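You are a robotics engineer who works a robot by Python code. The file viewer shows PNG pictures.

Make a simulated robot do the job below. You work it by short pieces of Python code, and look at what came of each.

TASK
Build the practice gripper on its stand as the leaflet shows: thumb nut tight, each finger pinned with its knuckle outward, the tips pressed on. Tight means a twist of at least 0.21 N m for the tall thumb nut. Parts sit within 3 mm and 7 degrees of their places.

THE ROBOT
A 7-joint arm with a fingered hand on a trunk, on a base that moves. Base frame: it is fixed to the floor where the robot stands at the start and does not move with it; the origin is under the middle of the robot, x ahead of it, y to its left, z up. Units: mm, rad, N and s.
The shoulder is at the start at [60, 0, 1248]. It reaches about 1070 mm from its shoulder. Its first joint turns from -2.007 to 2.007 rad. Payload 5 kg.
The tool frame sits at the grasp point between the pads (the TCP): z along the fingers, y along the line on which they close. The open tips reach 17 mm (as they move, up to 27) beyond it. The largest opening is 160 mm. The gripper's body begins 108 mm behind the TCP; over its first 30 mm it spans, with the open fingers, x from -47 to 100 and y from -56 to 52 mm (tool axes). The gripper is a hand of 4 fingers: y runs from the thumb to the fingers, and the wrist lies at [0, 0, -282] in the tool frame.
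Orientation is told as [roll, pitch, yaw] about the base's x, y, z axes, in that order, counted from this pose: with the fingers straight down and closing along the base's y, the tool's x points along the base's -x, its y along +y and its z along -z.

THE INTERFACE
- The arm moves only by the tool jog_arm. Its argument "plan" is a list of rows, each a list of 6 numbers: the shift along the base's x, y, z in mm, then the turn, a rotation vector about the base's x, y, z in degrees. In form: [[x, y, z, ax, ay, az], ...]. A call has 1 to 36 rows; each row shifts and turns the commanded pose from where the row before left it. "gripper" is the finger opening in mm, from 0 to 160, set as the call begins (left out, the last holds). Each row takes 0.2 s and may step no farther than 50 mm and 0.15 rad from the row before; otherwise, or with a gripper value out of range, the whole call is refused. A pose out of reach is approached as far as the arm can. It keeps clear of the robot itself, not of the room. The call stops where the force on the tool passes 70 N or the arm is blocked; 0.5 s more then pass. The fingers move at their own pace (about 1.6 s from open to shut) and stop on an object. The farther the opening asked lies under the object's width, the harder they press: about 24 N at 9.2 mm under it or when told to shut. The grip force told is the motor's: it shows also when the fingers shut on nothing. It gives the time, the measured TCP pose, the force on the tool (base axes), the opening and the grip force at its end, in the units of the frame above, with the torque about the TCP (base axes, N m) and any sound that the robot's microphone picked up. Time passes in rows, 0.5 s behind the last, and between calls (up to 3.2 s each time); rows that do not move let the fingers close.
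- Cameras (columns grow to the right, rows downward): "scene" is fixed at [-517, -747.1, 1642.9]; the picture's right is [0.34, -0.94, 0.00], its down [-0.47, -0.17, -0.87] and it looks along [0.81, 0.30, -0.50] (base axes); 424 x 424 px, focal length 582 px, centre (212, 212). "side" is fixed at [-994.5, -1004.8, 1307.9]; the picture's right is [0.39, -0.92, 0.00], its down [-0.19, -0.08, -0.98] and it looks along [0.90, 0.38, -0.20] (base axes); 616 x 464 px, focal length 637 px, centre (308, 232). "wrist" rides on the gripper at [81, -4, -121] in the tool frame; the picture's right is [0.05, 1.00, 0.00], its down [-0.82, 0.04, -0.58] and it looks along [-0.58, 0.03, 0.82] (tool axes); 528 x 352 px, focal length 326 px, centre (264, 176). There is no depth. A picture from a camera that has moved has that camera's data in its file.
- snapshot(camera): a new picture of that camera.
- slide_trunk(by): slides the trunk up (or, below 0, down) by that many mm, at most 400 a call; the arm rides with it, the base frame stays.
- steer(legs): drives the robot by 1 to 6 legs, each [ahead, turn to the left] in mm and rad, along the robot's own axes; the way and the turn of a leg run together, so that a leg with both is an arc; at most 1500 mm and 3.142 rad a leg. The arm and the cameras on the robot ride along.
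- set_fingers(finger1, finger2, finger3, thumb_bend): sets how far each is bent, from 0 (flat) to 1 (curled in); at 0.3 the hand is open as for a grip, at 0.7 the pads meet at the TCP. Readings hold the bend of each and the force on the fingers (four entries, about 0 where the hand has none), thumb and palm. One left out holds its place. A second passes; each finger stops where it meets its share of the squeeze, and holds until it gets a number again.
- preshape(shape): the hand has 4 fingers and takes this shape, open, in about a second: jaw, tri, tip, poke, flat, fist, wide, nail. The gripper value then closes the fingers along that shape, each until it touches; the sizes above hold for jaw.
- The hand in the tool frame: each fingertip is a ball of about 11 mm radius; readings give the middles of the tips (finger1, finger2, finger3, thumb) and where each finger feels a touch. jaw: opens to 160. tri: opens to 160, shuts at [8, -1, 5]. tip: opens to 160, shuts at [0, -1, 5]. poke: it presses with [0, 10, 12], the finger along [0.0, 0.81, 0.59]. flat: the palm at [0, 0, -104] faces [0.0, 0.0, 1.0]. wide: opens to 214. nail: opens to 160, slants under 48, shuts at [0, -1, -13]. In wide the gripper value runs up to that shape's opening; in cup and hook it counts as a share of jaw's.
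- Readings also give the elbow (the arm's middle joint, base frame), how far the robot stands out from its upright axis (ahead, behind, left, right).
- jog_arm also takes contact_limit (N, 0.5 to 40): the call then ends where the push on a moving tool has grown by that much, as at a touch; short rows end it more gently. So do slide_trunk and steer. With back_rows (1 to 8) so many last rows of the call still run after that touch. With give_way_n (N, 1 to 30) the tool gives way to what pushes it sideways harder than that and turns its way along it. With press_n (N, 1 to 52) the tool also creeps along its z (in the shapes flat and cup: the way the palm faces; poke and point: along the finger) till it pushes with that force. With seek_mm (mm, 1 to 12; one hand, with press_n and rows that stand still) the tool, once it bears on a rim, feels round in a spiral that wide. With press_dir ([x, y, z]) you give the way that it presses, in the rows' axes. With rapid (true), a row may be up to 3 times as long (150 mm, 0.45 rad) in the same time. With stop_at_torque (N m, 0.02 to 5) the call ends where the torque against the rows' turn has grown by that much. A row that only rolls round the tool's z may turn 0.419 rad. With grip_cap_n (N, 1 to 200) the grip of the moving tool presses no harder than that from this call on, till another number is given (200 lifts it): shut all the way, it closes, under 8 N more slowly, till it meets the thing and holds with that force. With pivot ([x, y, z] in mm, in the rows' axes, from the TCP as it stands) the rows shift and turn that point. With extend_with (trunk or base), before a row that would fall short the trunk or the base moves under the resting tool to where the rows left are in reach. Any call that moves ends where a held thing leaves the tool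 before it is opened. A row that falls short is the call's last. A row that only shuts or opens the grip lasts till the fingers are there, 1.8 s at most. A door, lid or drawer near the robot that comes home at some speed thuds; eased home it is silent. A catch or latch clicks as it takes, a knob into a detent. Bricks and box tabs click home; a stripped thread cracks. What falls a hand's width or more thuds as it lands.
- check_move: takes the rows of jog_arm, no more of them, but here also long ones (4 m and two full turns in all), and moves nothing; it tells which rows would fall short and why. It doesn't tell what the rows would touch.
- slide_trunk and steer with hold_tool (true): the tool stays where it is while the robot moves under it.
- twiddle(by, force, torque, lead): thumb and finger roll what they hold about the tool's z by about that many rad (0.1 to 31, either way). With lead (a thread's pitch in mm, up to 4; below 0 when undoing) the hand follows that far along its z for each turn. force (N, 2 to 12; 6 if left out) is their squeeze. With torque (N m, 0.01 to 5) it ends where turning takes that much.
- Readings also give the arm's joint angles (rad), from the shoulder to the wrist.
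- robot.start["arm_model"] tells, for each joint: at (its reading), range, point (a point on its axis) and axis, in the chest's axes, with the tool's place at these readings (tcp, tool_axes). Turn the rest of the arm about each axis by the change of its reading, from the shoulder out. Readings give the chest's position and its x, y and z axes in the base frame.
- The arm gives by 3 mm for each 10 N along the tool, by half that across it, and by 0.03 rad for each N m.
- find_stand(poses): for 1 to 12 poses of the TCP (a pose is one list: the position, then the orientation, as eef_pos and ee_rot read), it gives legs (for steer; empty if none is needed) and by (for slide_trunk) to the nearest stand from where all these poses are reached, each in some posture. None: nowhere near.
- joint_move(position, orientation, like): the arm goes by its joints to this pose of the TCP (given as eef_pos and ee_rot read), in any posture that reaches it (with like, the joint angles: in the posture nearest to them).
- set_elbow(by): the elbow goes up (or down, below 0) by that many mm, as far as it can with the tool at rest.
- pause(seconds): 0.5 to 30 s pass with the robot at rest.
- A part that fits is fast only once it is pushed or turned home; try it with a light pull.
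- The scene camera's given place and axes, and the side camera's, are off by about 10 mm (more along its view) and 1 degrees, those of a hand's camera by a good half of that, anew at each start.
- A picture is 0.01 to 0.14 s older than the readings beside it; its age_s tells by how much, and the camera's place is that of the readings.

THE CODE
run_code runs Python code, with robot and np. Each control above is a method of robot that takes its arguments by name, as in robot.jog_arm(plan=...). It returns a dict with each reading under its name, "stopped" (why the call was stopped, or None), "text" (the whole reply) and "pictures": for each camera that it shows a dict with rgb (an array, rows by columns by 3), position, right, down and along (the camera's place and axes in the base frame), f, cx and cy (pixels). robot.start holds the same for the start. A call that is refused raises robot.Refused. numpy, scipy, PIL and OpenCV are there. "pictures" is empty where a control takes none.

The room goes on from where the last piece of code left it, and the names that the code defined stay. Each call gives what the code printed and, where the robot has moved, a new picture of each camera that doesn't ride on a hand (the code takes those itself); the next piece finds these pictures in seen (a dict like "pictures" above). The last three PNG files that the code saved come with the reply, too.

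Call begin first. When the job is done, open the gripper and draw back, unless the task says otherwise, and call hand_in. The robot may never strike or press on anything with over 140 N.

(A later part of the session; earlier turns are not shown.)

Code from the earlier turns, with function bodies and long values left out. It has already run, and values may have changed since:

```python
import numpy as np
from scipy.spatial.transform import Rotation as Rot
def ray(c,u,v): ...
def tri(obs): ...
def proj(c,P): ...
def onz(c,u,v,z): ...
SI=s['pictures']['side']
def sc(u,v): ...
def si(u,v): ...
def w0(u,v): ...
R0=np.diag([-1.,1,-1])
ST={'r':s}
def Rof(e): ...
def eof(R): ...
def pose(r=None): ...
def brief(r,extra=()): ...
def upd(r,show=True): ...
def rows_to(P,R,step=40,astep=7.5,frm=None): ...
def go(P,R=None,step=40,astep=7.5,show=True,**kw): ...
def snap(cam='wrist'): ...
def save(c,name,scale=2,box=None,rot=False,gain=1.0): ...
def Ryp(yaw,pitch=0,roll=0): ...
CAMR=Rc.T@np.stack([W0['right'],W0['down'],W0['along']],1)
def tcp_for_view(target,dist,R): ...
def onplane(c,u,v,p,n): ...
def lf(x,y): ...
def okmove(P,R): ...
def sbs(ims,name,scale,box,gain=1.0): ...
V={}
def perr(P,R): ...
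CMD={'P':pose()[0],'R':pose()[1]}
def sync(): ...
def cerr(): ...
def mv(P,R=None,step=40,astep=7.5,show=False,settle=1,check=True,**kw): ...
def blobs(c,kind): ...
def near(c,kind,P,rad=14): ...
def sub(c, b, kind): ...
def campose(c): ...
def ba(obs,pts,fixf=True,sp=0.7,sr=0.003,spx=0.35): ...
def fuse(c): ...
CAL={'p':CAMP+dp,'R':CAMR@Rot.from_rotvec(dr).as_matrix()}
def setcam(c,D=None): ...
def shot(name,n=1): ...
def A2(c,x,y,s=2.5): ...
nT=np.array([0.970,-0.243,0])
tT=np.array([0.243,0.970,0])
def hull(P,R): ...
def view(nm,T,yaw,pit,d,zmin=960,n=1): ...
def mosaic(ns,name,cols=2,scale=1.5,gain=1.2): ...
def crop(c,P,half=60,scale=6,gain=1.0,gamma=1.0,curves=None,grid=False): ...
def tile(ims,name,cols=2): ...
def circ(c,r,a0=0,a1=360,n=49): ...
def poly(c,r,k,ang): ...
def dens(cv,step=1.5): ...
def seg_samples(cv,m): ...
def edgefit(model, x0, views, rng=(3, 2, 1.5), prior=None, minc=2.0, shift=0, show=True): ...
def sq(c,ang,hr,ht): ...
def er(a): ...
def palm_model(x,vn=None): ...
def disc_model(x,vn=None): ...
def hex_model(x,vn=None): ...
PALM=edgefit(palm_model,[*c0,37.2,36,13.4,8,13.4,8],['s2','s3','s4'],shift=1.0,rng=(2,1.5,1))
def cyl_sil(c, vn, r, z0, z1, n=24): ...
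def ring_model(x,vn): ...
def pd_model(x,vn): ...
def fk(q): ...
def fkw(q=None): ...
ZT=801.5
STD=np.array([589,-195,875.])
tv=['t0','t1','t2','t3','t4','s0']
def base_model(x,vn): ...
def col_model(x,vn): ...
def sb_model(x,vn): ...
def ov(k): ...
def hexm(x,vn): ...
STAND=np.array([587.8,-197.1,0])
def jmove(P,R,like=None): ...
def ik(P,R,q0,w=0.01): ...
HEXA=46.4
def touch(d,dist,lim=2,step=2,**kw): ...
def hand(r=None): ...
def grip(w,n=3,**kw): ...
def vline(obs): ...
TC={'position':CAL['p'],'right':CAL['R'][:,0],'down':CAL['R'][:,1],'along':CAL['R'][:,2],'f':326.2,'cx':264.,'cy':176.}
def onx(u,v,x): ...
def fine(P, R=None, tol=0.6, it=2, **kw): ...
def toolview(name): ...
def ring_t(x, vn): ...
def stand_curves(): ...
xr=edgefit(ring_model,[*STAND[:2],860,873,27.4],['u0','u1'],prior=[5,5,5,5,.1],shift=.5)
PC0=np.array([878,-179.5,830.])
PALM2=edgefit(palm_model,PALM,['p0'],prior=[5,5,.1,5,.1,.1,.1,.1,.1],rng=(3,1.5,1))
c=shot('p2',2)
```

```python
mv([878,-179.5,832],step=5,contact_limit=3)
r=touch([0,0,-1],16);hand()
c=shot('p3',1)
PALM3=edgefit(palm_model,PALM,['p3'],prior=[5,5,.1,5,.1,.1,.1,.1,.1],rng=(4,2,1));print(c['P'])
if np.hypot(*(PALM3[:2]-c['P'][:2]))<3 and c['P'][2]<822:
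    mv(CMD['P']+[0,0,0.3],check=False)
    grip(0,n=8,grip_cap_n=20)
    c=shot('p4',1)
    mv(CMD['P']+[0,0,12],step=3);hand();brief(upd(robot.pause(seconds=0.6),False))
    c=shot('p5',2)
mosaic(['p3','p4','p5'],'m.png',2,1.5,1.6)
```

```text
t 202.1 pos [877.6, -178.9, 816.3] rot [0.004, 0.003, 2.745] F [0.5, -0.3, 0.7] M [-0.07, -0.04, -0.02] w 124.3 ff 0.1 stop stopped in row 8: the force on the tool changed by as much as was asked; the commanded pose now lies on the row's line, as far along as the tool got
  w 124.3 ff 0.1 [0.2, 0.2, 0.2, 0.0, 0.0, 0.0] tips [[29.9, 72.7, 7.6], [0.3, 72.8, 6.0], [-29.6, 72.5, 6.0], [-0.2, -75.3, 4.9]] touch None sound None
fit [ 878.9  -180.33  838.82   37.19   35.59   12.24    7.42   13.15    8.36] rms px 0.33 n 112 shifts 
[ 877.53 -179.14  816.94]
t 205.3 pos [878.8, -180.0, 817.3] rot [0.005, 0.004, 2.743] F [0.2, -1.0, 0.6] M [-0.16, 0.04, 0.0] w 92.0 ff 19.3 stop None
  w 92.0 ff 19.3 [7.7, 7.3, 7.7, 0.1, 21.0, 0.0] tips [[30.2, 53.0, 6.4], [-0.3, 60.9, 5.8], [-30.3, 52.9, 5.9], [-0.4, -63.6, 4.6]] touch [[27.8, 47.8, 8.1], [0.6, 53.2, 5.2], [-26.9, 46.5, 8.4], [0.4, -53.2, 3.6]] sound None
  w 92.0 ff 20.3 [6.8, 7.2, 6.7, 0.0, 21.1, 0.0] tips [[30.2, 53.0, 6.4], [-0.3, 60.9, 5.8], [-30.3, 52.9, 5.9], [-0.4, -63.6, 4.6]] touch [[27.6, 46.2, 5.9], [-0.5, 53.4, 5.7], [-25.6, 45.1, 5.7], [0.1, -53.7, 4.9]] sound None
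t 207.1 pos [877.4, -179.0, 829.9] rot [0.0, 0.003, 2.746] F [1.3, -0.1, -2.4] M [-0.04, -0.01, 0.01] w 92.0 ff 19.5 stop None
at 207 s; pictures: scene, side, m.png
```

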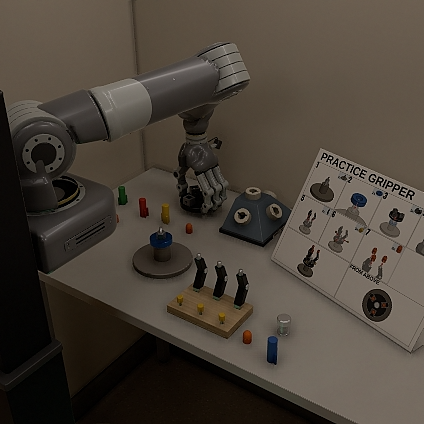

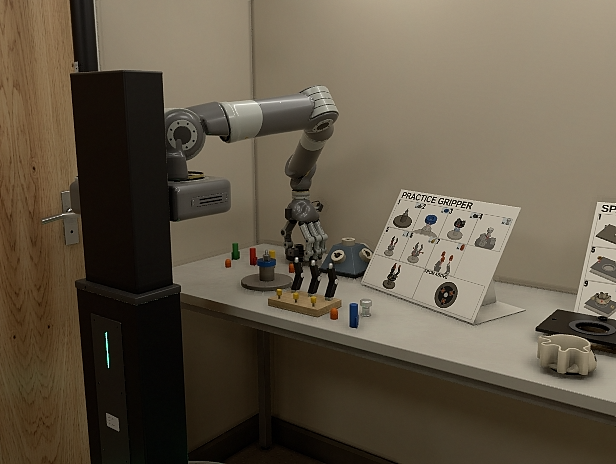

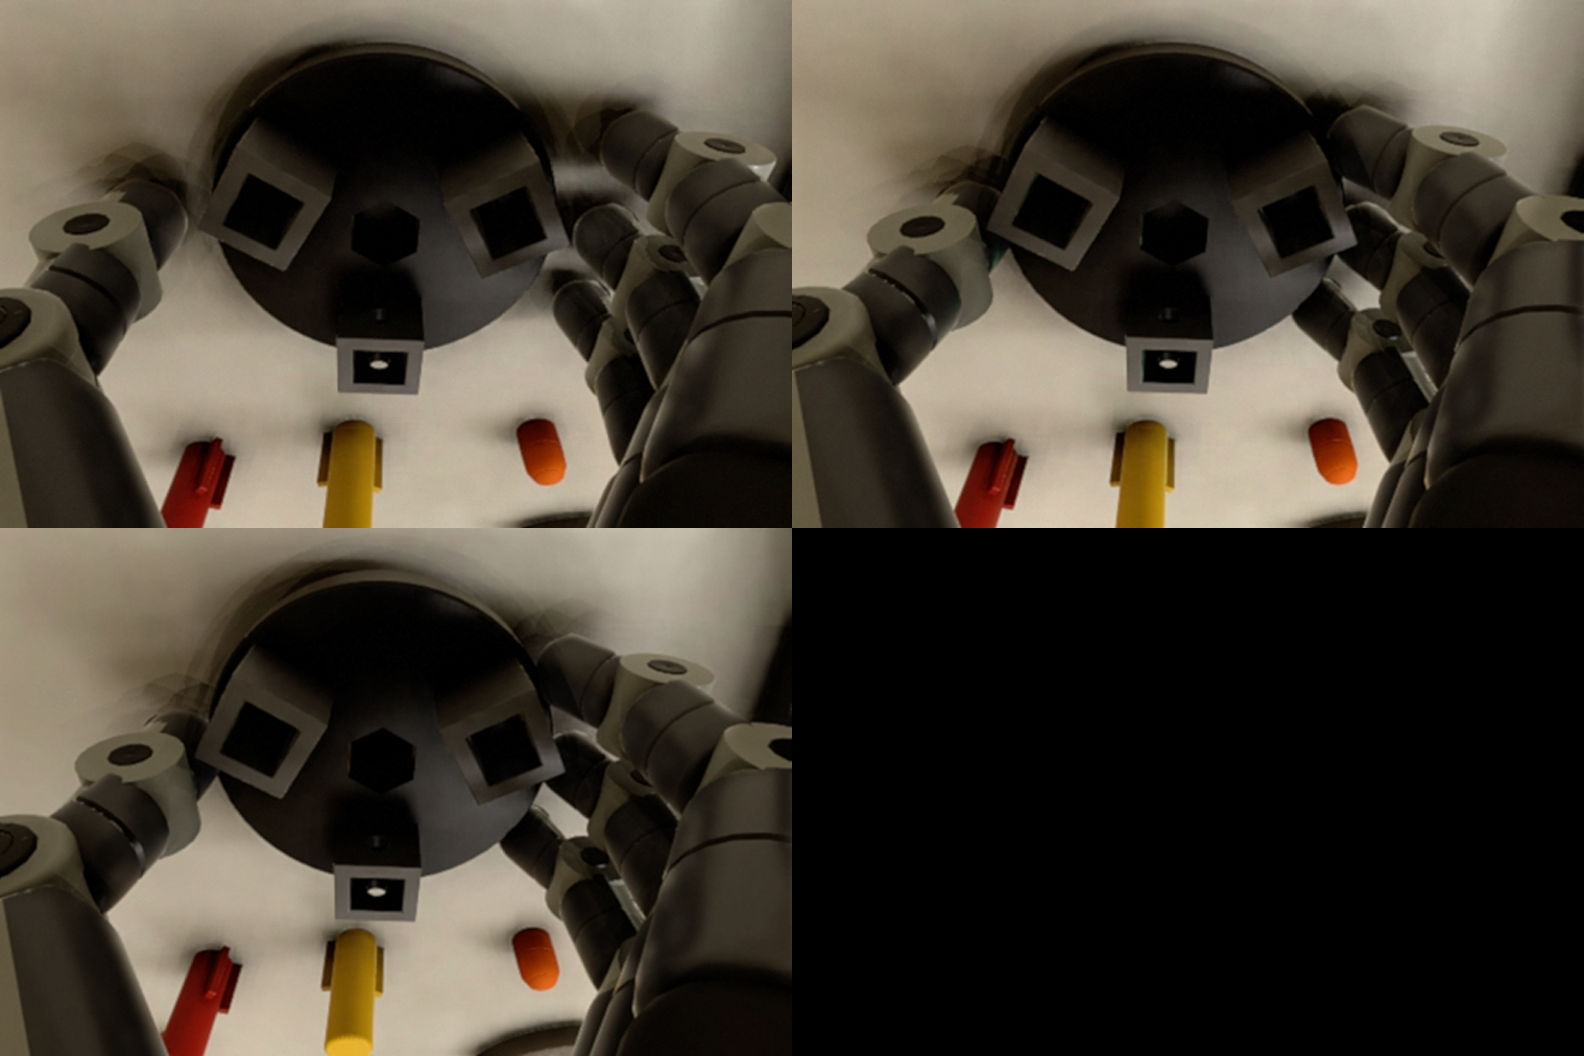

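```python
mv(CMD['P']+[0,0,130],step=12);hand()
c=shot('p6',3)
def gview(name):
    # view in a hand-fixed frame that is upright when the fingers point down (yaw 0)
    c={k:(R0@v if isinstance(v,np.ndarray) else v) for k,v in TC.items()};c['rgb']=V[name]['rgb'];V['G'+name]=c;return 'G'+name
PD_=[35.8,12.4,7.25,13.5,8.2]
def palm6(x,vn=None):
    Rr=Rot.from_rotvec(np.radians([x[4],x[5],0])).as_matrix()
    return [(cv@Rr.T+x[:3],m) for cv,m in palm_model([0,0,0,x[3],*PD_])]
g=gview('p6')
xp=edgefit(palm6,[0,0,22,0,0,0],[g],rng=(4,2,1),prior=[5,5,5,5,3,3])
def palm_hex(x,dz,r=11.6):
    Rr=Rot.from_rotvec(np.radians([x[4],x[5],0])).as_matrix();return poly([0,0,dz],r,6,x[3])@Rr.T+x[:3]
tile([crop(g,[264,145],130,5,2.2,0.8,[c for c,m in palm6(xp)]+[palm_hex(xp,-22),palm_hex(xp,-37)])],'m.png',1)
```

```text
w 92.0 ff 19.7 [7.0, 7.2, 6.6, 0.0, 21.1, 0.0] tips [[30.2, 53.0, 6.4], [-0.3, 60.9, 5.8], [-30.3, 52.9, 5.9], [-0.4, -63.6, 4.6]] touch [[26.5, 46.9, 5.6], [-0.6, 53.0, 6.8], [-26.8, 44.9, 5.7], [0.5, -53.0, 4.0]] sound None
fit [-1.33 -0.22 20.78  0.03 -0.45 -0.26] rms px 0.46 n 107 shifts
at 210 s; pictures: scene, side, m.png
```

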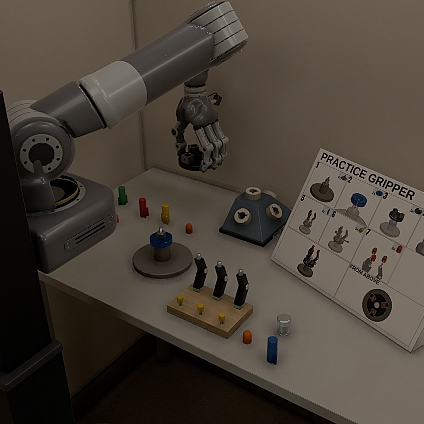

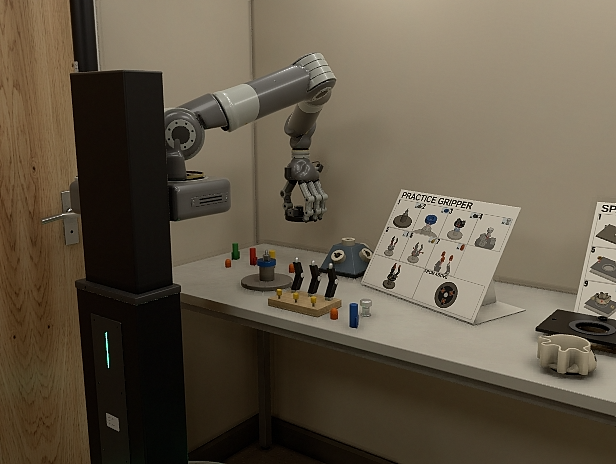

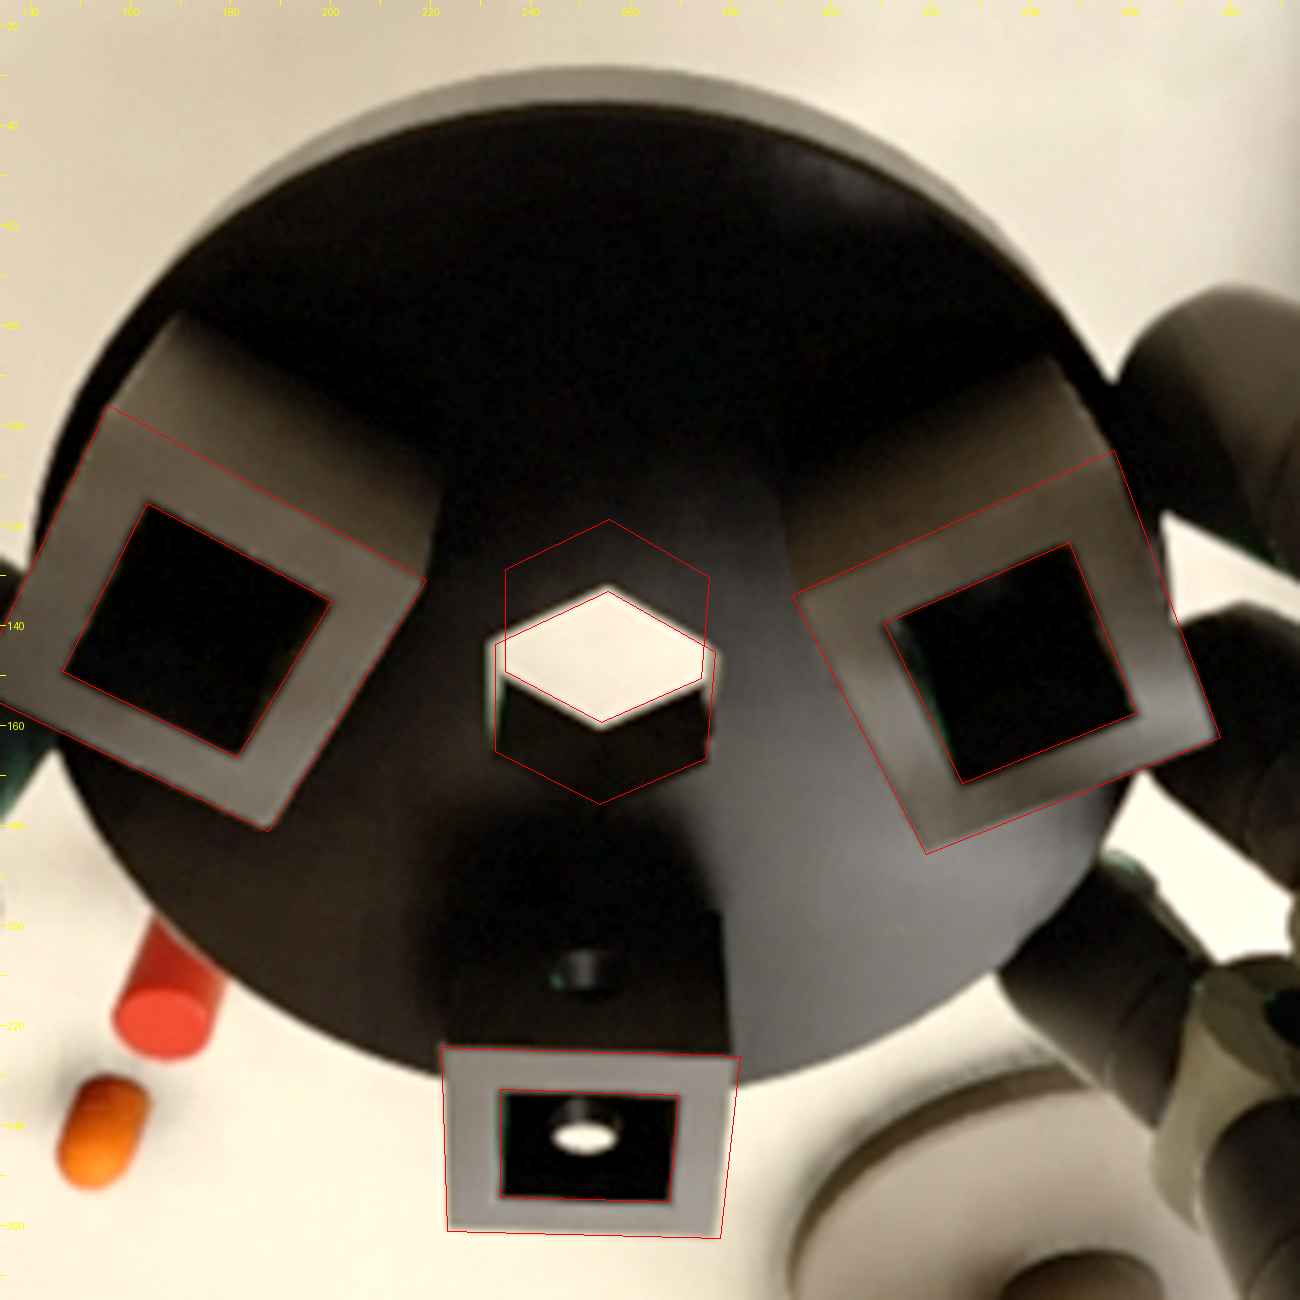

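```python
CAL['p']=CAL['p']+[-1.2,0.1,1.4];TC['position']=CAL['p']
for k,c in V.items():
    if 'raw' in c: setcam(c)
SB=edgefit(sb_model,[587.9,-197,812,75],tv+['u0','u1'],shift=1.0,rng=(3,1.5))
edgefit(col_model,[587.9,-197,859,22],['t1','t2','t3','t4','s0'],shift=0.5,rng=(2,1.5,1),minc=4)
edgefit(hexm,[587.9,-197,886,11,46.4],['t1','t2','t3','t4','u0','u1'],shift=1,rng=(1.5,1),prior=[.3,.3,3,1,10])
edgefit(ring_model,[*STAND[:2],860,873,27.4],['u0','u1'],prior=[5,5,5,5,.1],shift=.5)
print(tri([(V['t0'],257,191),(V['t1'],265.5,193.5),(V['t2'],264,200.5),(V['t3'],258,202.2),(V['t4'],258.5,189),(V['s0'],257,202)]))
xp=edgefit(palm6,[0,0,20,0,0,0],[gview('p6')],rng=(4,2,1),prior=[5,5,5,5,3,3])
R=Ryp(166.2)
mv([STAND[0],STAND[1],960],R,step=20);print(cerr(),ST['r']['joint angles'],ST['r']['elbow'])
mv([STAND[0],STAND[1],926],R,step=6,contact_limit=3);print(cerr());hand()
c=shot('p7',2)
xp=edgefit(palm6,xp,[gview('p7')],rng=(3,2,1),prior=[5,5,5,5,3,3])
def stand_curves(): 
    x,y=STAND[:2];return [circ([x,y,SB[2]],75),circ([x,y,ZT],75),poly([x,y,886],11.2,6,HEXA),circ([x,y,901],4)]
ZT=800
print(c['P'],c['P']+c['R']@R0@np.array([xp[0],xp[1],xp[2]-37]))
tile([crop('p7',[264,150],150,4,1.8,0.8,stand_curves())],'m.png',1)
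```

```text
fit [ 587.72 -197.09  814.13   74.51] rms px 0.17 n 480 shifts [ 1.13 -1.13 -0.23  0.41  0.48  0.64  1.21  0.41  0.72  0.87 -0.02  0.78  0.01  0.17  0.79  1.46]
fit [ 588.24 -197.44  861.05   21.89] rms px 0.32 n 180 shifts [-0.22  0.38 -0.03  0.24  0.65 -0.65  0.2   0.37  0.61  0.23]
fit [ 587.94 -196.94  887.09   10.9    45.67] rms px 0.38 n 99 shifts [-0.67  0.44 -0.24  0.45  0.52  0.28  0.07  0.29 -1.63 -0.81  0.25 -0.48]
fit [ 587.37 -197.43  862.94  875.57   27.49] rms px 0.19 n 80 shifts [ 0.04 -0.56 -0.33  0.32]
(array([ 587.71, -197.3 ,  902.9 ]), array([1.41, 0.5 , 0.41, 1.05, 0.35, 0.57]))
fit [-0.17 -0.08 19.4  -0.01 -0.63 -0.3 ] rms px 0.42 n 102 shifts 
[-0.3   1.4  -0.5  -0.03  0.12  0.02] [1.115, 0.925, 1.314, 2.475, 2.136, -1.089, -0.113] [364.0, -428.5, 1470.0]
[ 0.2  -0.3  -0.2  -0.    0.24  0.02]
  w 92.0 ff 20.1 [7.2, 7.2, 6.8, 0.0, 20.9, 0.0] tips [[30.2, 53.0, 6.4], [-0.3, 60.9, 5.8], [-30.3, 52.9, 5.9], [-0.4, -63.6, 4.6]] touch [[27.1, 46.9, 6.3], [0.0, 53.0, 5.7], [-25.6, 44.8, 6.5], [1.1, -52.6, 3.9]] sound None
fit [-0.07 -0.23 19.29 -0.   -0.26 -0.46] rms px 0.41 n 107 shifts 
[ 588.01 -197.16  925.43] [ 588.07 -196.94  907.72]
at 215 s; pictures: scene, side, m.png
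```

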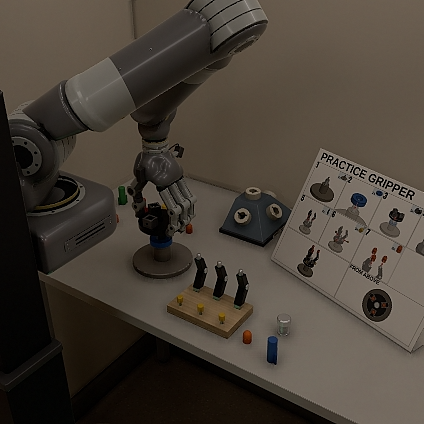

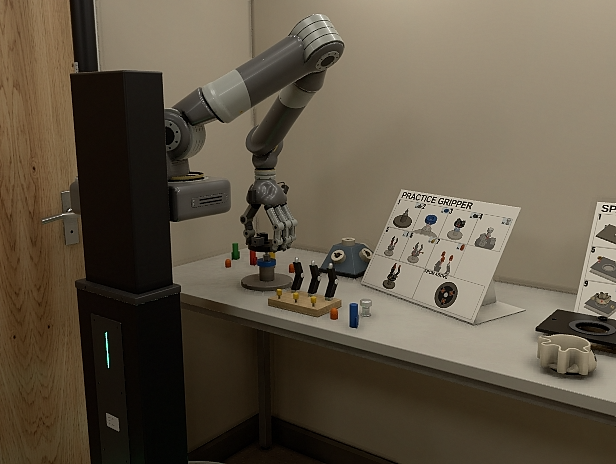

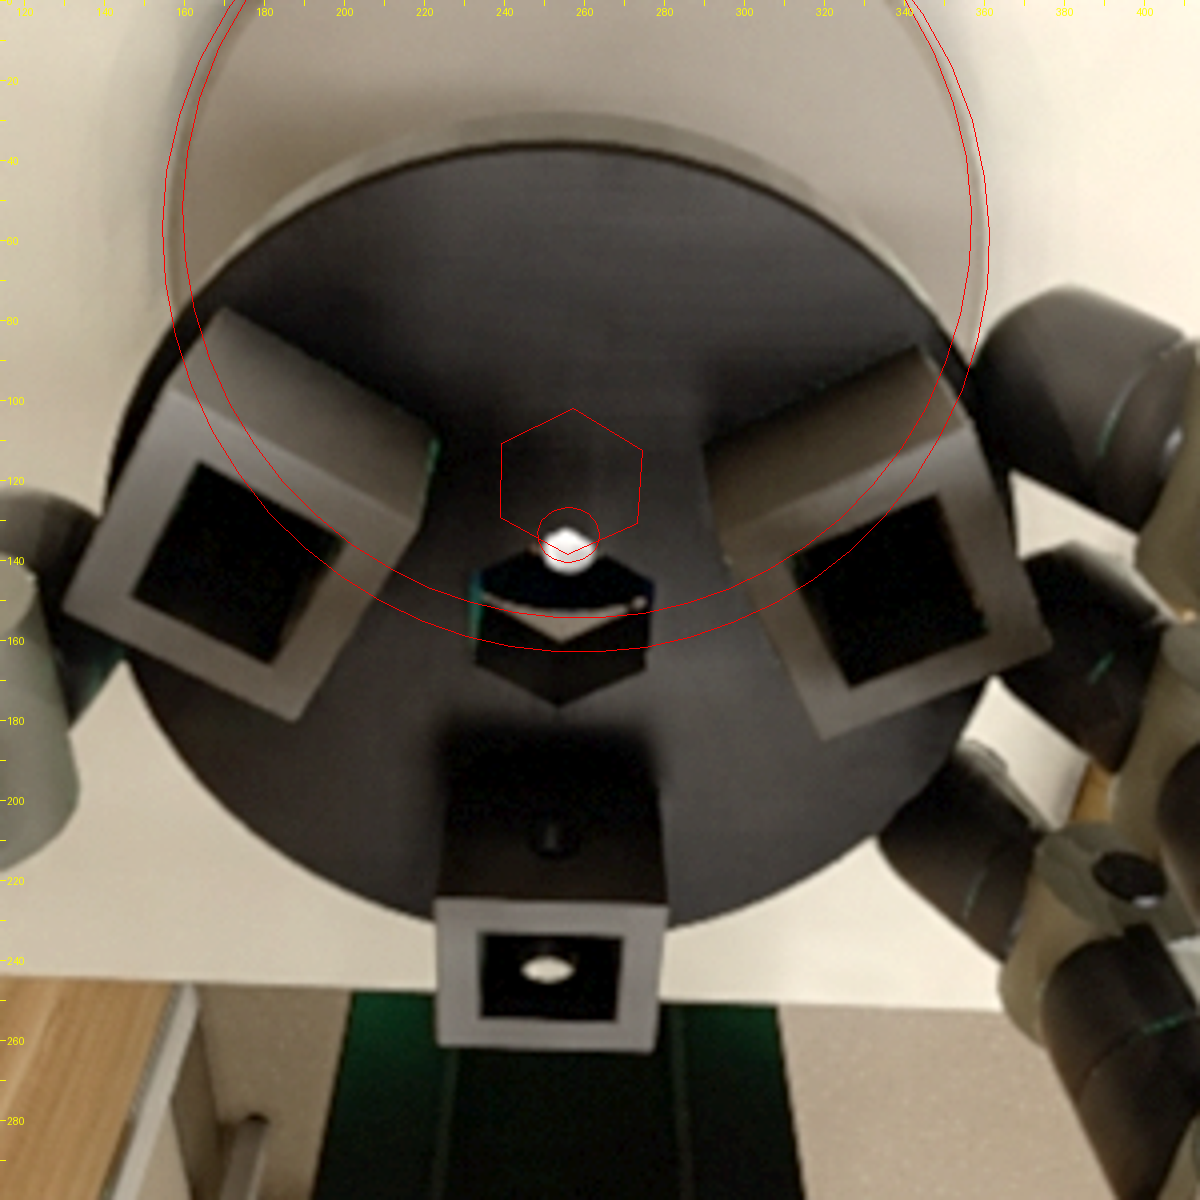

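```python
mv(CMD['P']+[-0.2,-0.2,-14],step=4,contact_limit=3);print(cerr())
r=touch([0,0,-1],24,lim=4,step=1.2);hand()
r=upd(robot.pause(seconds=0.6))
c=shot('p8',2);mosaic(['p8'],'m.png',1,2.5,1.6)
```

```text
[ 1.3  -0.5   0.6  -0.    0.24  0.02]
t 218.5 pos [587.2, -197.5, 906.8] rot [0.002, -0.004, 2.901] F [-0.3, 0.2, -0.4] M [0.01, 0.01, 0.0] w 92.0 ff 20.1 stop stopped in row 7: the force on the tool changed by as much as was asked; the commanded pose now lies on the row's line, as far along as the tool got
  w 92.0 ff 20.1 [7.3, 7.0, 7.2, 0.0, 20.8, 0.0] tips [[30.2, 53.0, 6.4], [-0.3, 60.9, 5.8], [-30.3, 52.9, 5.9], [-0.4, -63.6, 4.6]] touch [[26.9, 46.5, 6.1], [0.1, 53.2, 6.0], [-25.6, 45.9, 6.0], [1.7, -53.3, 4.5]] sound None
t 219.1 pos [587.4, -197.4, 906.7] rot [0.001, -0.006, 2.898] F [-2.2, -0.2, 0.6] M [-0.03, 0.08, -0.03] w 92.0 ff 20.6 stop None
at 219 s; pictures: scene, side, m.png
```

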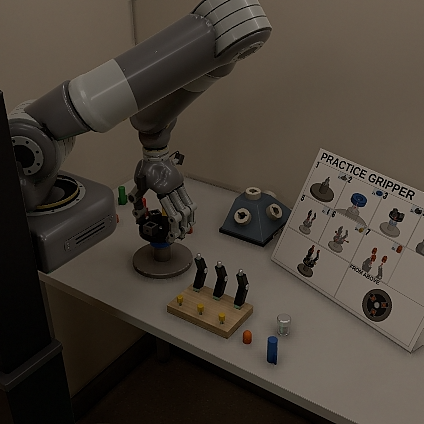

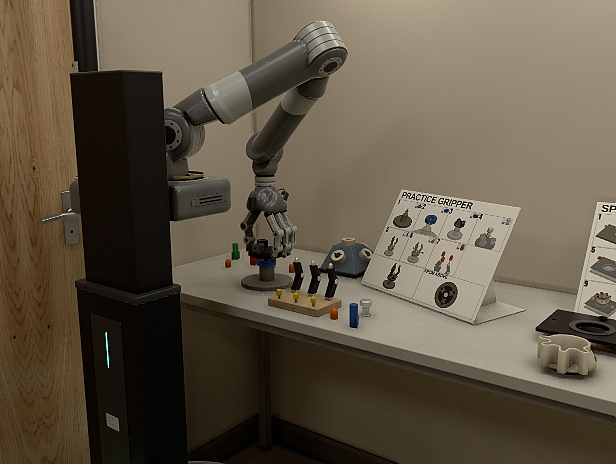

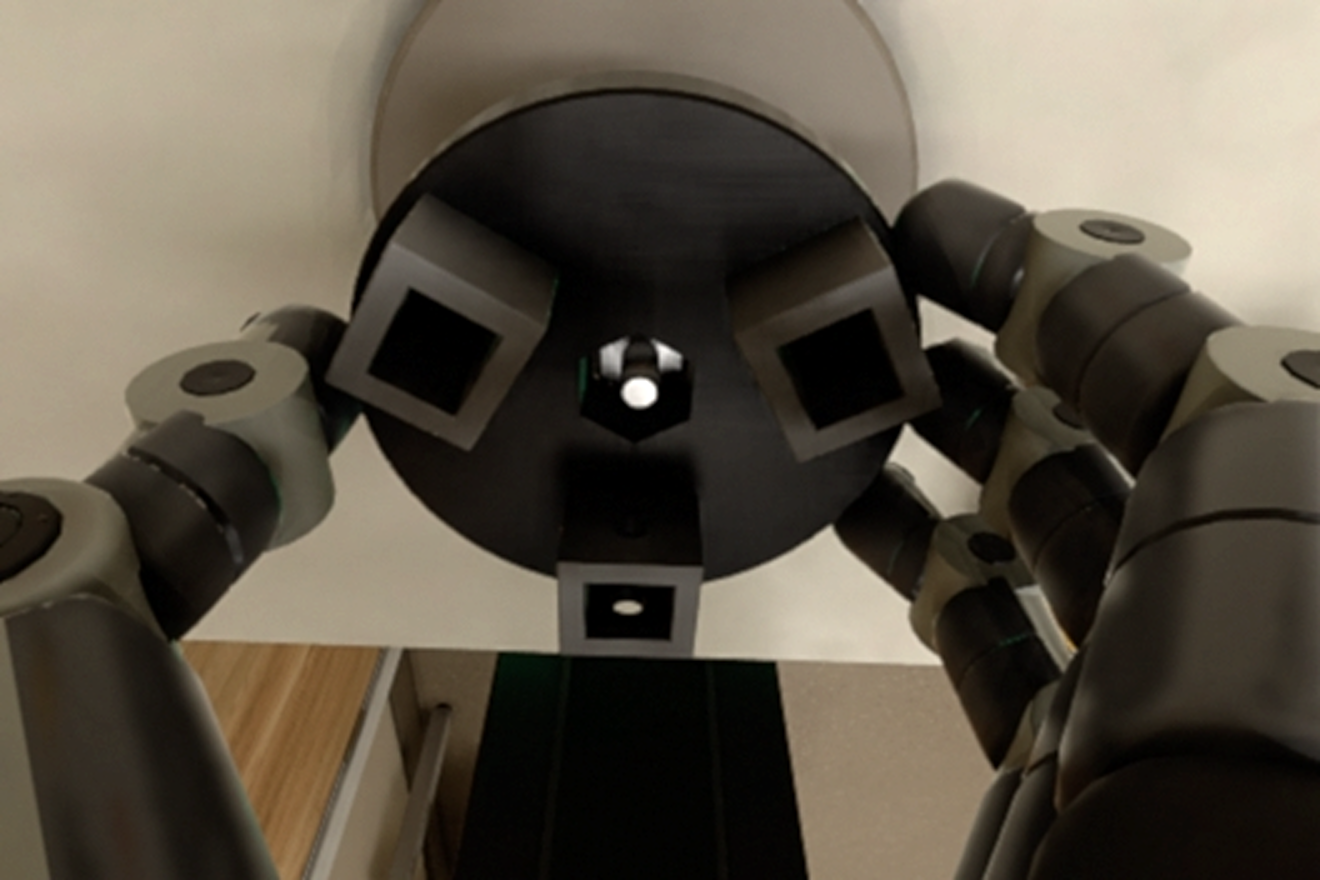

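```python
g=gview('p8')
xp=edgefit(palm6,xp,[g],rng=(3,2,1),prior=[5,5,5,5,3,3])
def palm_pt(x,p):
    Rr=Rot.from_rotvec(np.radians([x[4],x[5],0])).as_matrix();return np.array(p)@Rr.T+x[:3]
stud=edgefit(lambda x,vn:[(circ([x[0],x[1],x[2]],x[3],n=25),1)],[0,0,-3.5,3.3],[g],prior=[3,3,.01,1],rng=(3,2,1))
print(palm_pt(xp,[0,0,-37]))
tile([crop(g,[255,150],36,14,2.2,0.8,[palm_hex(xp,-22,11.9),palm_hex(xp,-37,11.9),circ(palm_pt(xp,[0,0,-22]),3.3)]),crop(g,[255,150],36,14,1.5,0.7)],'m.png',2)
```

```text
fit [-0.19 -0.1  19.45 -0.04 -0.4  -0.77] rms px 0.44 n 111 shifts 
fit [ 1.4   0.24 -3.5   3.3 ] rms px 0.07 n 30 shifts 
[  0.31  -0.36 -17.55]
at 219 s; pictures: none, as the robot has not moved
```

View /workdir/runs/start0/m.png

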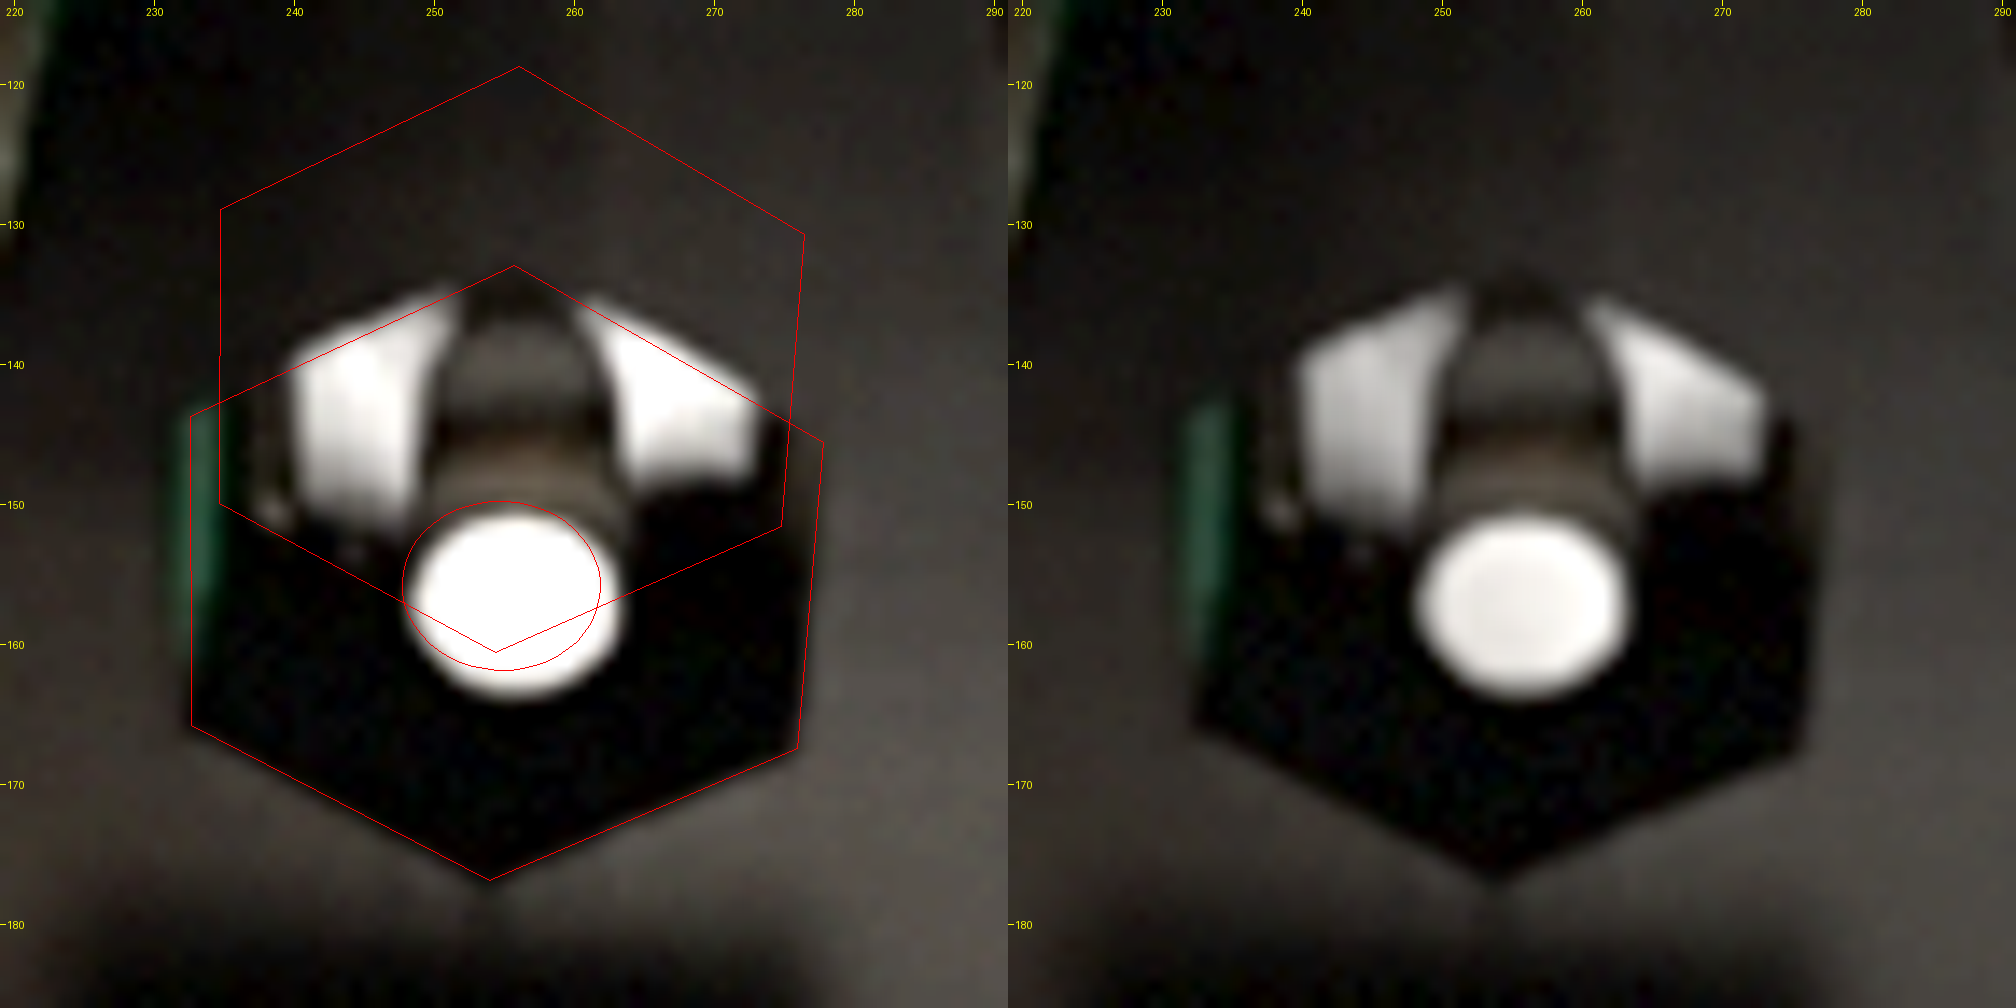

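```python
mv(CMD['P']+[0,0,1.0],check=False)
mv(CMD['P']+[-0.9,-0.35,0],check=False)
r=touch([0,0,-1],18,lim=6,step=1.2);hand()
r=upd(robot.pause(seconds=0.6))
```

```text
t 223.7 pos [588.4, -198.0, 892.2] rot [0.001, -0.004, 2.898] F [-1.7, -1.1, -1.4] M [-0.05, 0.0, -0.04] w 91.9 ff 20.3 stop stopped in row 15: the force on the tool changed by as much as was asked; the commanded pose now lies on the row's line, as far along as the tool got
  w 91.9 ff 20.3 [7.8, 7.2, 7.5, 0.0, 20.6, 0.0] tips [[30.2, 53.0, 6.4], [-0.3, 60.9, 5.8], [-30.3, 52.9, 5.9], [-0.4, -63.6, 4.6]] touch [[26.9, 46.0, 5.9], [0.0, 52.6, 5.4], [-26.2, 44.7, 6.5], [0.6, -52.9, 4.6]] sound None
t 224.3 pos [588.5, -198.0, 892.1] rot [0.001, -0.004, 2.898] F [-2.7, -1.2, -1.1] M [-0.04, 0.0, 0.0] w 91.9 ff 19.6 stop None
at 224 s; pictures: scene, side
```

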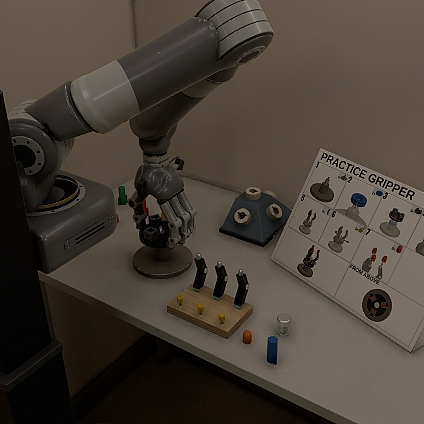

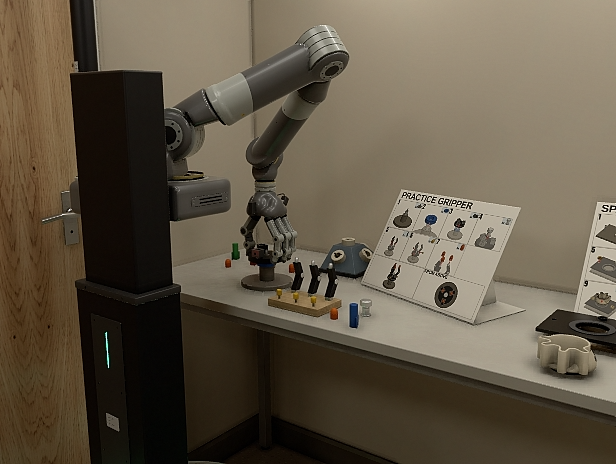

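```python
mv(CMD['P']+[-0.6,-0.3,0],check=False)
r=touch([0,0,-1],4,lim=6,step=0.5)
grip(128,n=2,grip_cap_n=200)
mv(CMD['P']+[0,0,75],step=15)
PC1=np.array([588,-197,900.])
view('v0',PC1,166,0,210,zmin=965,n=2)
view('v1',PC1,106,0,210,zmin=965,n=2)
view('v2',PC1,46,0,210,zmin=965,n=2)
def palm_w(x,vn=None): return palm6(x)
PW=edgefit(palm6,[587.8,-197.2,912,46.4,0,0],['v0','v1','v2'],shift=0.7,rng=(4,2,1))
tile([crop(k,PC1,100,4,2,0.8,[c for c,m in palm6(PW)]) for k in ('v0','v1','v2')]+[crop(snap('side'),[266,265],40,10,1.3)],'m2.png',2)
```

```text
t 226.9 pos [586.2, -196.8, 893.0] rot [0.004, -0.003, 2.901] F [0.0, 0.0, 0.1] M [-0.03, 0.0, 0.0] w 91.8 ff 20.0 stop stopped in row 8: the force on the tool changed by as much as was asked; the commanded pose now lies on the row's line, as far along as the tool got
t 228.6 pos [586.2, -196.8, 892.9] rot [0.002, -0.005, 2.901] F [-0.5, 0.2, 0.7] M [-0.01, -0.01, 0.0] w 127.9 ff 0.1 stop None
  w 127.9 ff 0.1 [0.0, 0.0, 0.0, 0.0, 0.0, 0.0] tips [[30.1, 74.6, 7.1], [-0.1, 74.7, 6.1], [-29.8, 74.8, 6.3], [0.0, -76.8, 3.8]] touch None sound None
v0 [ 639.62 -206.35  965.  ] {'back': 260, 'left': 264, 'zmin': 948} [-2.62 -0.55 -2.6  -0.04  0.31  0.22] [1.028, 0.946, 1.267, 2.327, 2.203, -1.121, -0.19]
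v1 [ 605.71 -246.38  965.  ] {'back': 273, 'left': 322, 'zmin': 948} [ 1.69  0.68 -2.4   0.06  0.2  -0.17] [1.068, 0.712, 1.115, 2.384, 2.288, -0.848, 0.562]
v2 [ 554.09 -237.03  965.  ] {'back': 326, 'left': 314, 'zmin': 948} [ 0.41  0.63  0.4  -0.04 -0.12 -0.28] [0.969, 0.438, 0.92, 2.536, 2.44, -0.546, 1.339]
fit [ 587.46 -196.53  910.99   45.94   -0.12   -0.22] rms px 0.24 n 323 shifts [ 1.36  2.28  0.34  0.01 -0.66  1.38]
at 235 s; pictures: scene, side, m2.png
```

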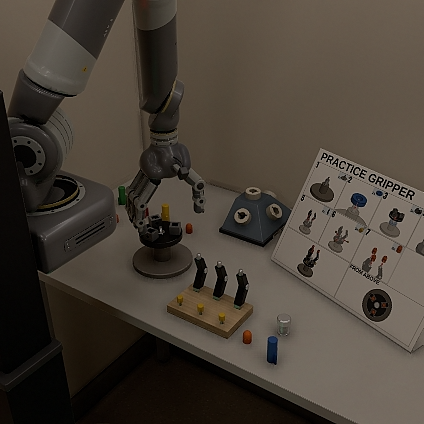

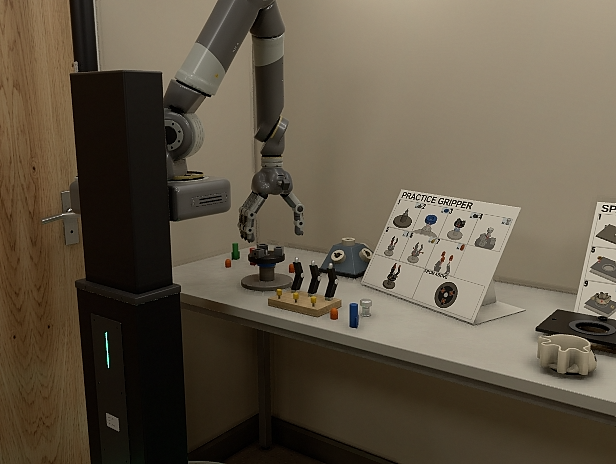

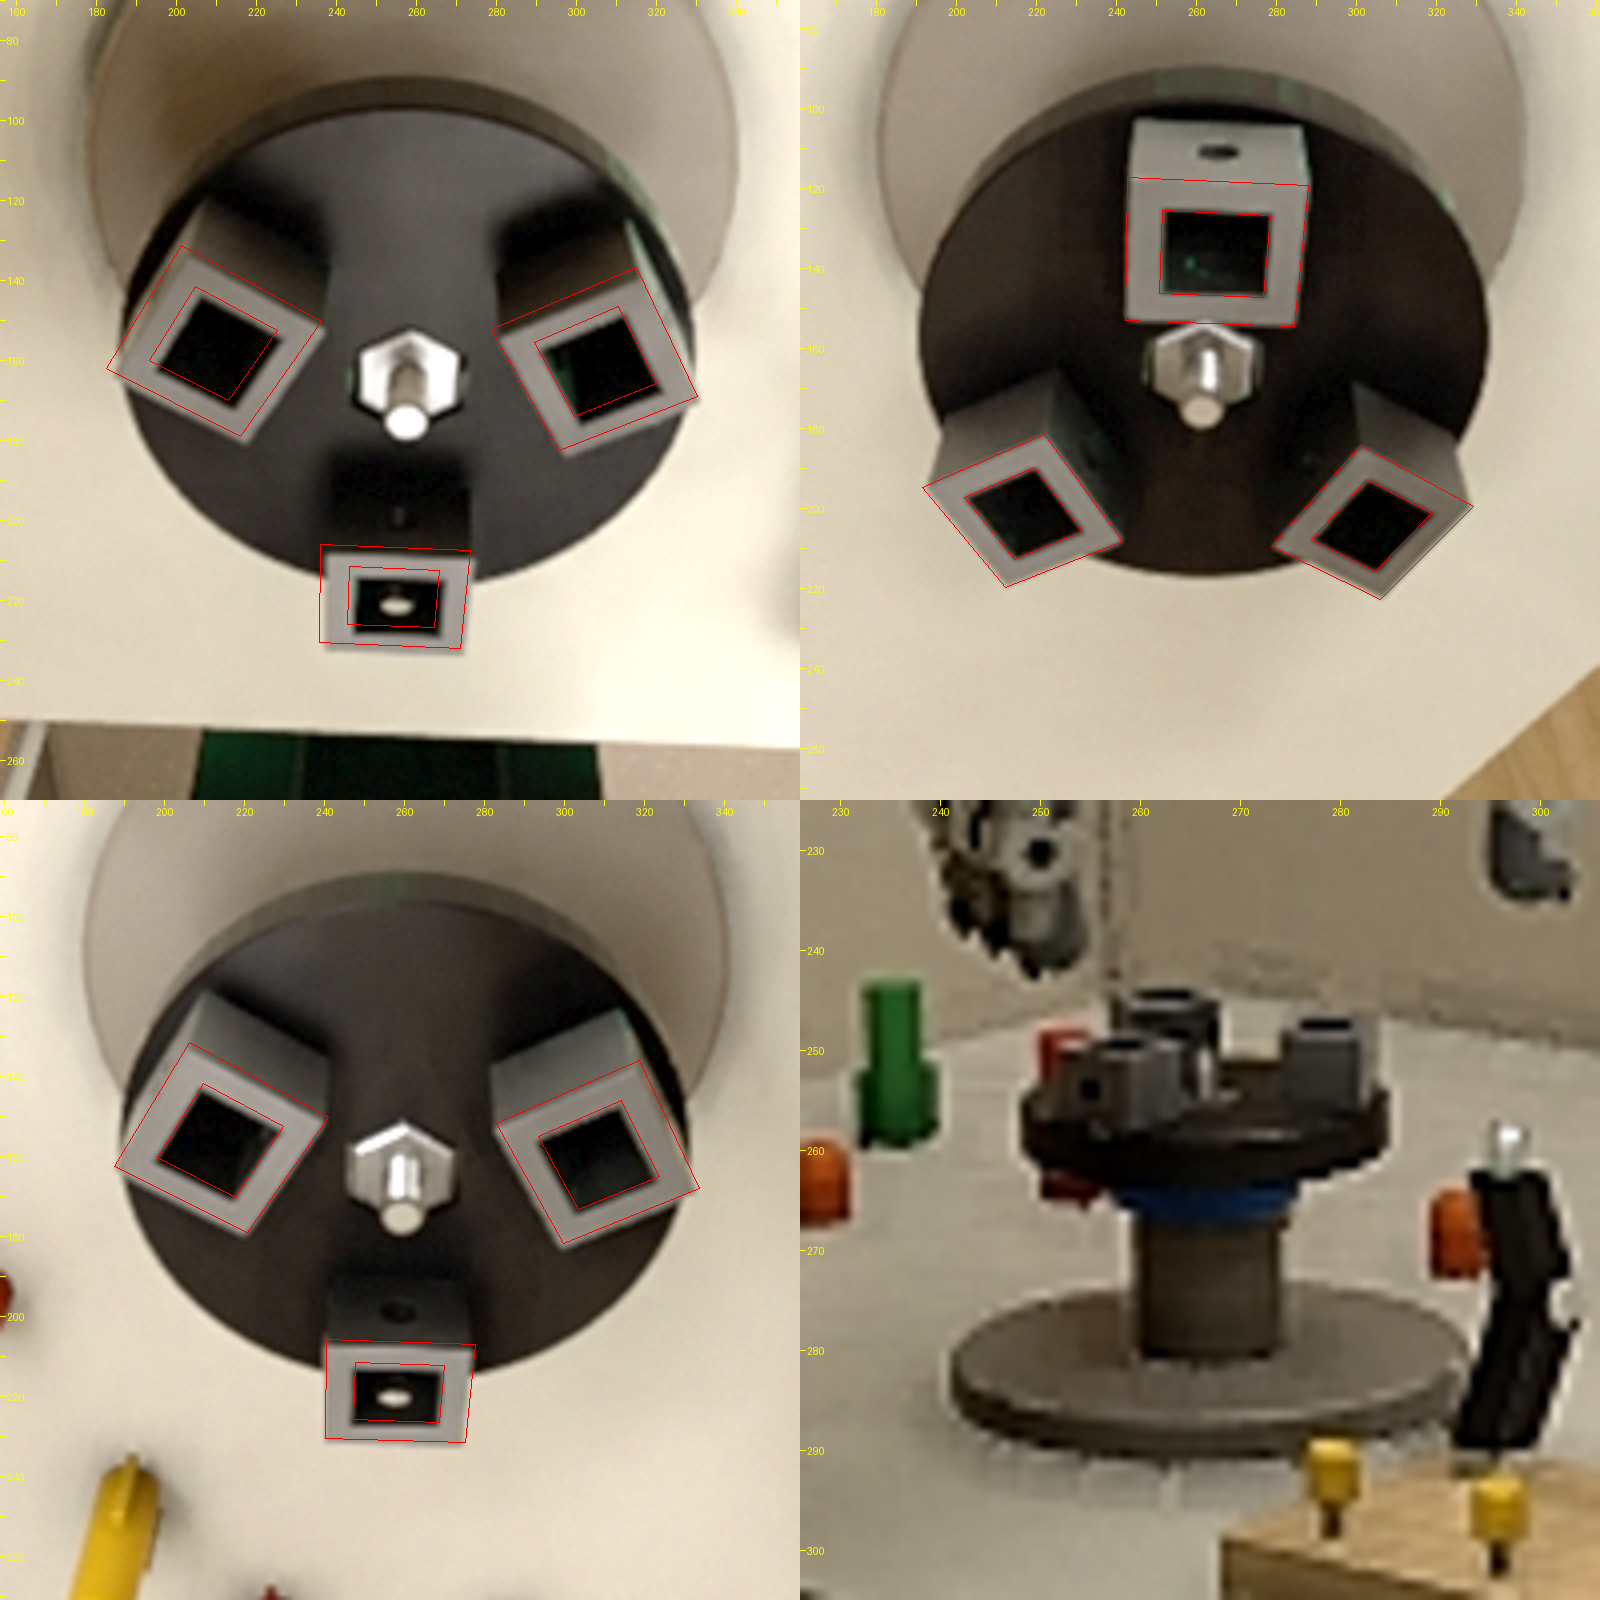

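```python
mv([620,-240,1010],Ryp(100))
r=upd(robot.steer(legs=[[-120,0]]));print(r['robot x, y, heading'],r['joint angles']);sync()
NUT0=np.array([452,-540,825.])
print(tri([(V['k0'],412,157),(V['k4'],953-528,503-352),(V['k3'],299,655-352)]))
```

```text
t 239.1 pos [501.5, -208.5, 1008.4] rot [-0.001, 0.001, 1.748] F [-0.7, -0.5, -0.3] M [-0.02, -0.01, 0.02] w 128.0 ff 0.0 stop None
[91.6, -84.0, -0.256] [1.14, 0.648, 1.255, 2.349, 2.466, -0.937, 0.595]
(array([ 435.92, -544.3 ,  837.35]), array([1.2 , 1.63, 1.54]))
at 239 s; pictures: scene, side
```

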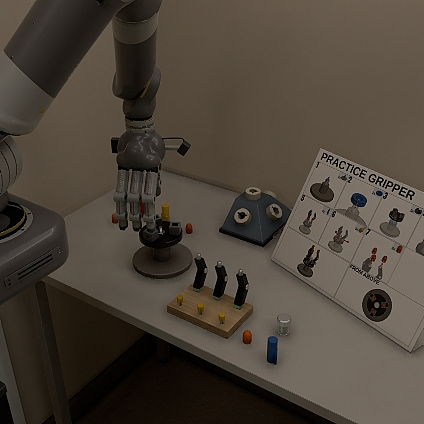

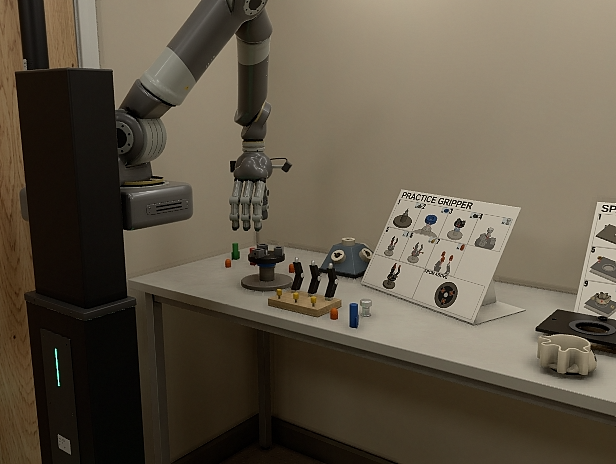

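```python
def hull(P,R):
    b=np.array([[x,y,z] for x in(-50,50) for y in(-110,135) for z in(-60,17)]+[[110,-25,-121],[110,25,-121],[110,0,-150]]+[[x,y,z] for x in(-65,65) for y in(-65,65) for z in(-110,-282)])
    W=b@R.T+P
    dl=(W[:,:2]-[689,-451])@np.array([-0.845,0.534])+np.clip(W[:,2]-800,0,None)*0.36
    al=(W[:,:2]-[689,-451])@np.array([0.534,0.845])
    dl=np.maximum(np.maximum(dl,al),W[:,2]-1075)
    return dict(back=round(1040-(W@nT).max()),left=round(360-(W@tT).max()),zmin=round(W[:,2].min()),leaf=round(dl.min()))
def view(nm,T,yaw,pit,d,zmin=960,n=1,roll=0):
    R=Ryp(yaw,pit,roll);P=tcp_for_view(T,d,R)
    if P[2]<zmin: P=tcp_for_view(T,d+(zmin-P[2])/abs((R@CAMR[:,2])[2]),R)
    h=hull(P,R)
    if h['back']<15 or h['left']<15 or h['leaf']<25: print('too near',nm,h);return
    try: mv(P,R)
    except RuntimeError as e: print(nm,e); return
    print(nm,P,h,cerr(),ST['r']['joint angles'],ST['r']['elbow']); return shot(nm,n)
upd(robot.preshape(shape='tip'),False)
NUT0=np.array([436,-544,820.])
mv([400,-500,1010],Ryp(40),gripper=100)
view('n0',NUT0,20,-20,260,zmin=930,n=2)
view('n1',NUT0,-10,10,220,zmin=900,n=2)
view('n2',NUT0,60,0,220,zmin=920,n=2)
tile([crop(k,NUT0,40,10,1.3,1) for k in ('n0','n1','n2') if k in V],'m.png',2)
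mosaic(['n0','n1','n2'],'n.png',3,1)
```

```text
n0 [ 280.93 -608.08  930.  ] {'back': 514, 'left': 740, 'zmin': 897, 'leaf': 189} [ 2.67  1.88 -0.9   0.26 -0.08  0.19] [1.918, 1.033, 0.927, 1.801, 2.77, -0.92, 0.424] [-19.6, -399.6, 1420.6]
n1 [ 392.51 -540.05  900.  ] {'back': 411, 'left': 650, 'zmin': 875, 'leaf': 145} [-0.51  0.85 -0.2  -0.21 -0.23 -0.11] [1.161, 0.857, 0.538, 1.824, 2.635, -0.956, 1.585] [217.7, -406.4, 1472.2]
n2 [ 401.62 -613.13  920.  ] {'back': 382, 'left': 772, 'zmin': 903, 'leaf': 81} [ 0.48 -1.07 -1.6   0.26  0.11 -0.01] [1.485, 1.045, 0.897, 1.688, 2.44, -1.098, 0.384] [120.3, -448.3, 1417.7]
at 248 s; pictures: scene, side, m.png, n.png
```

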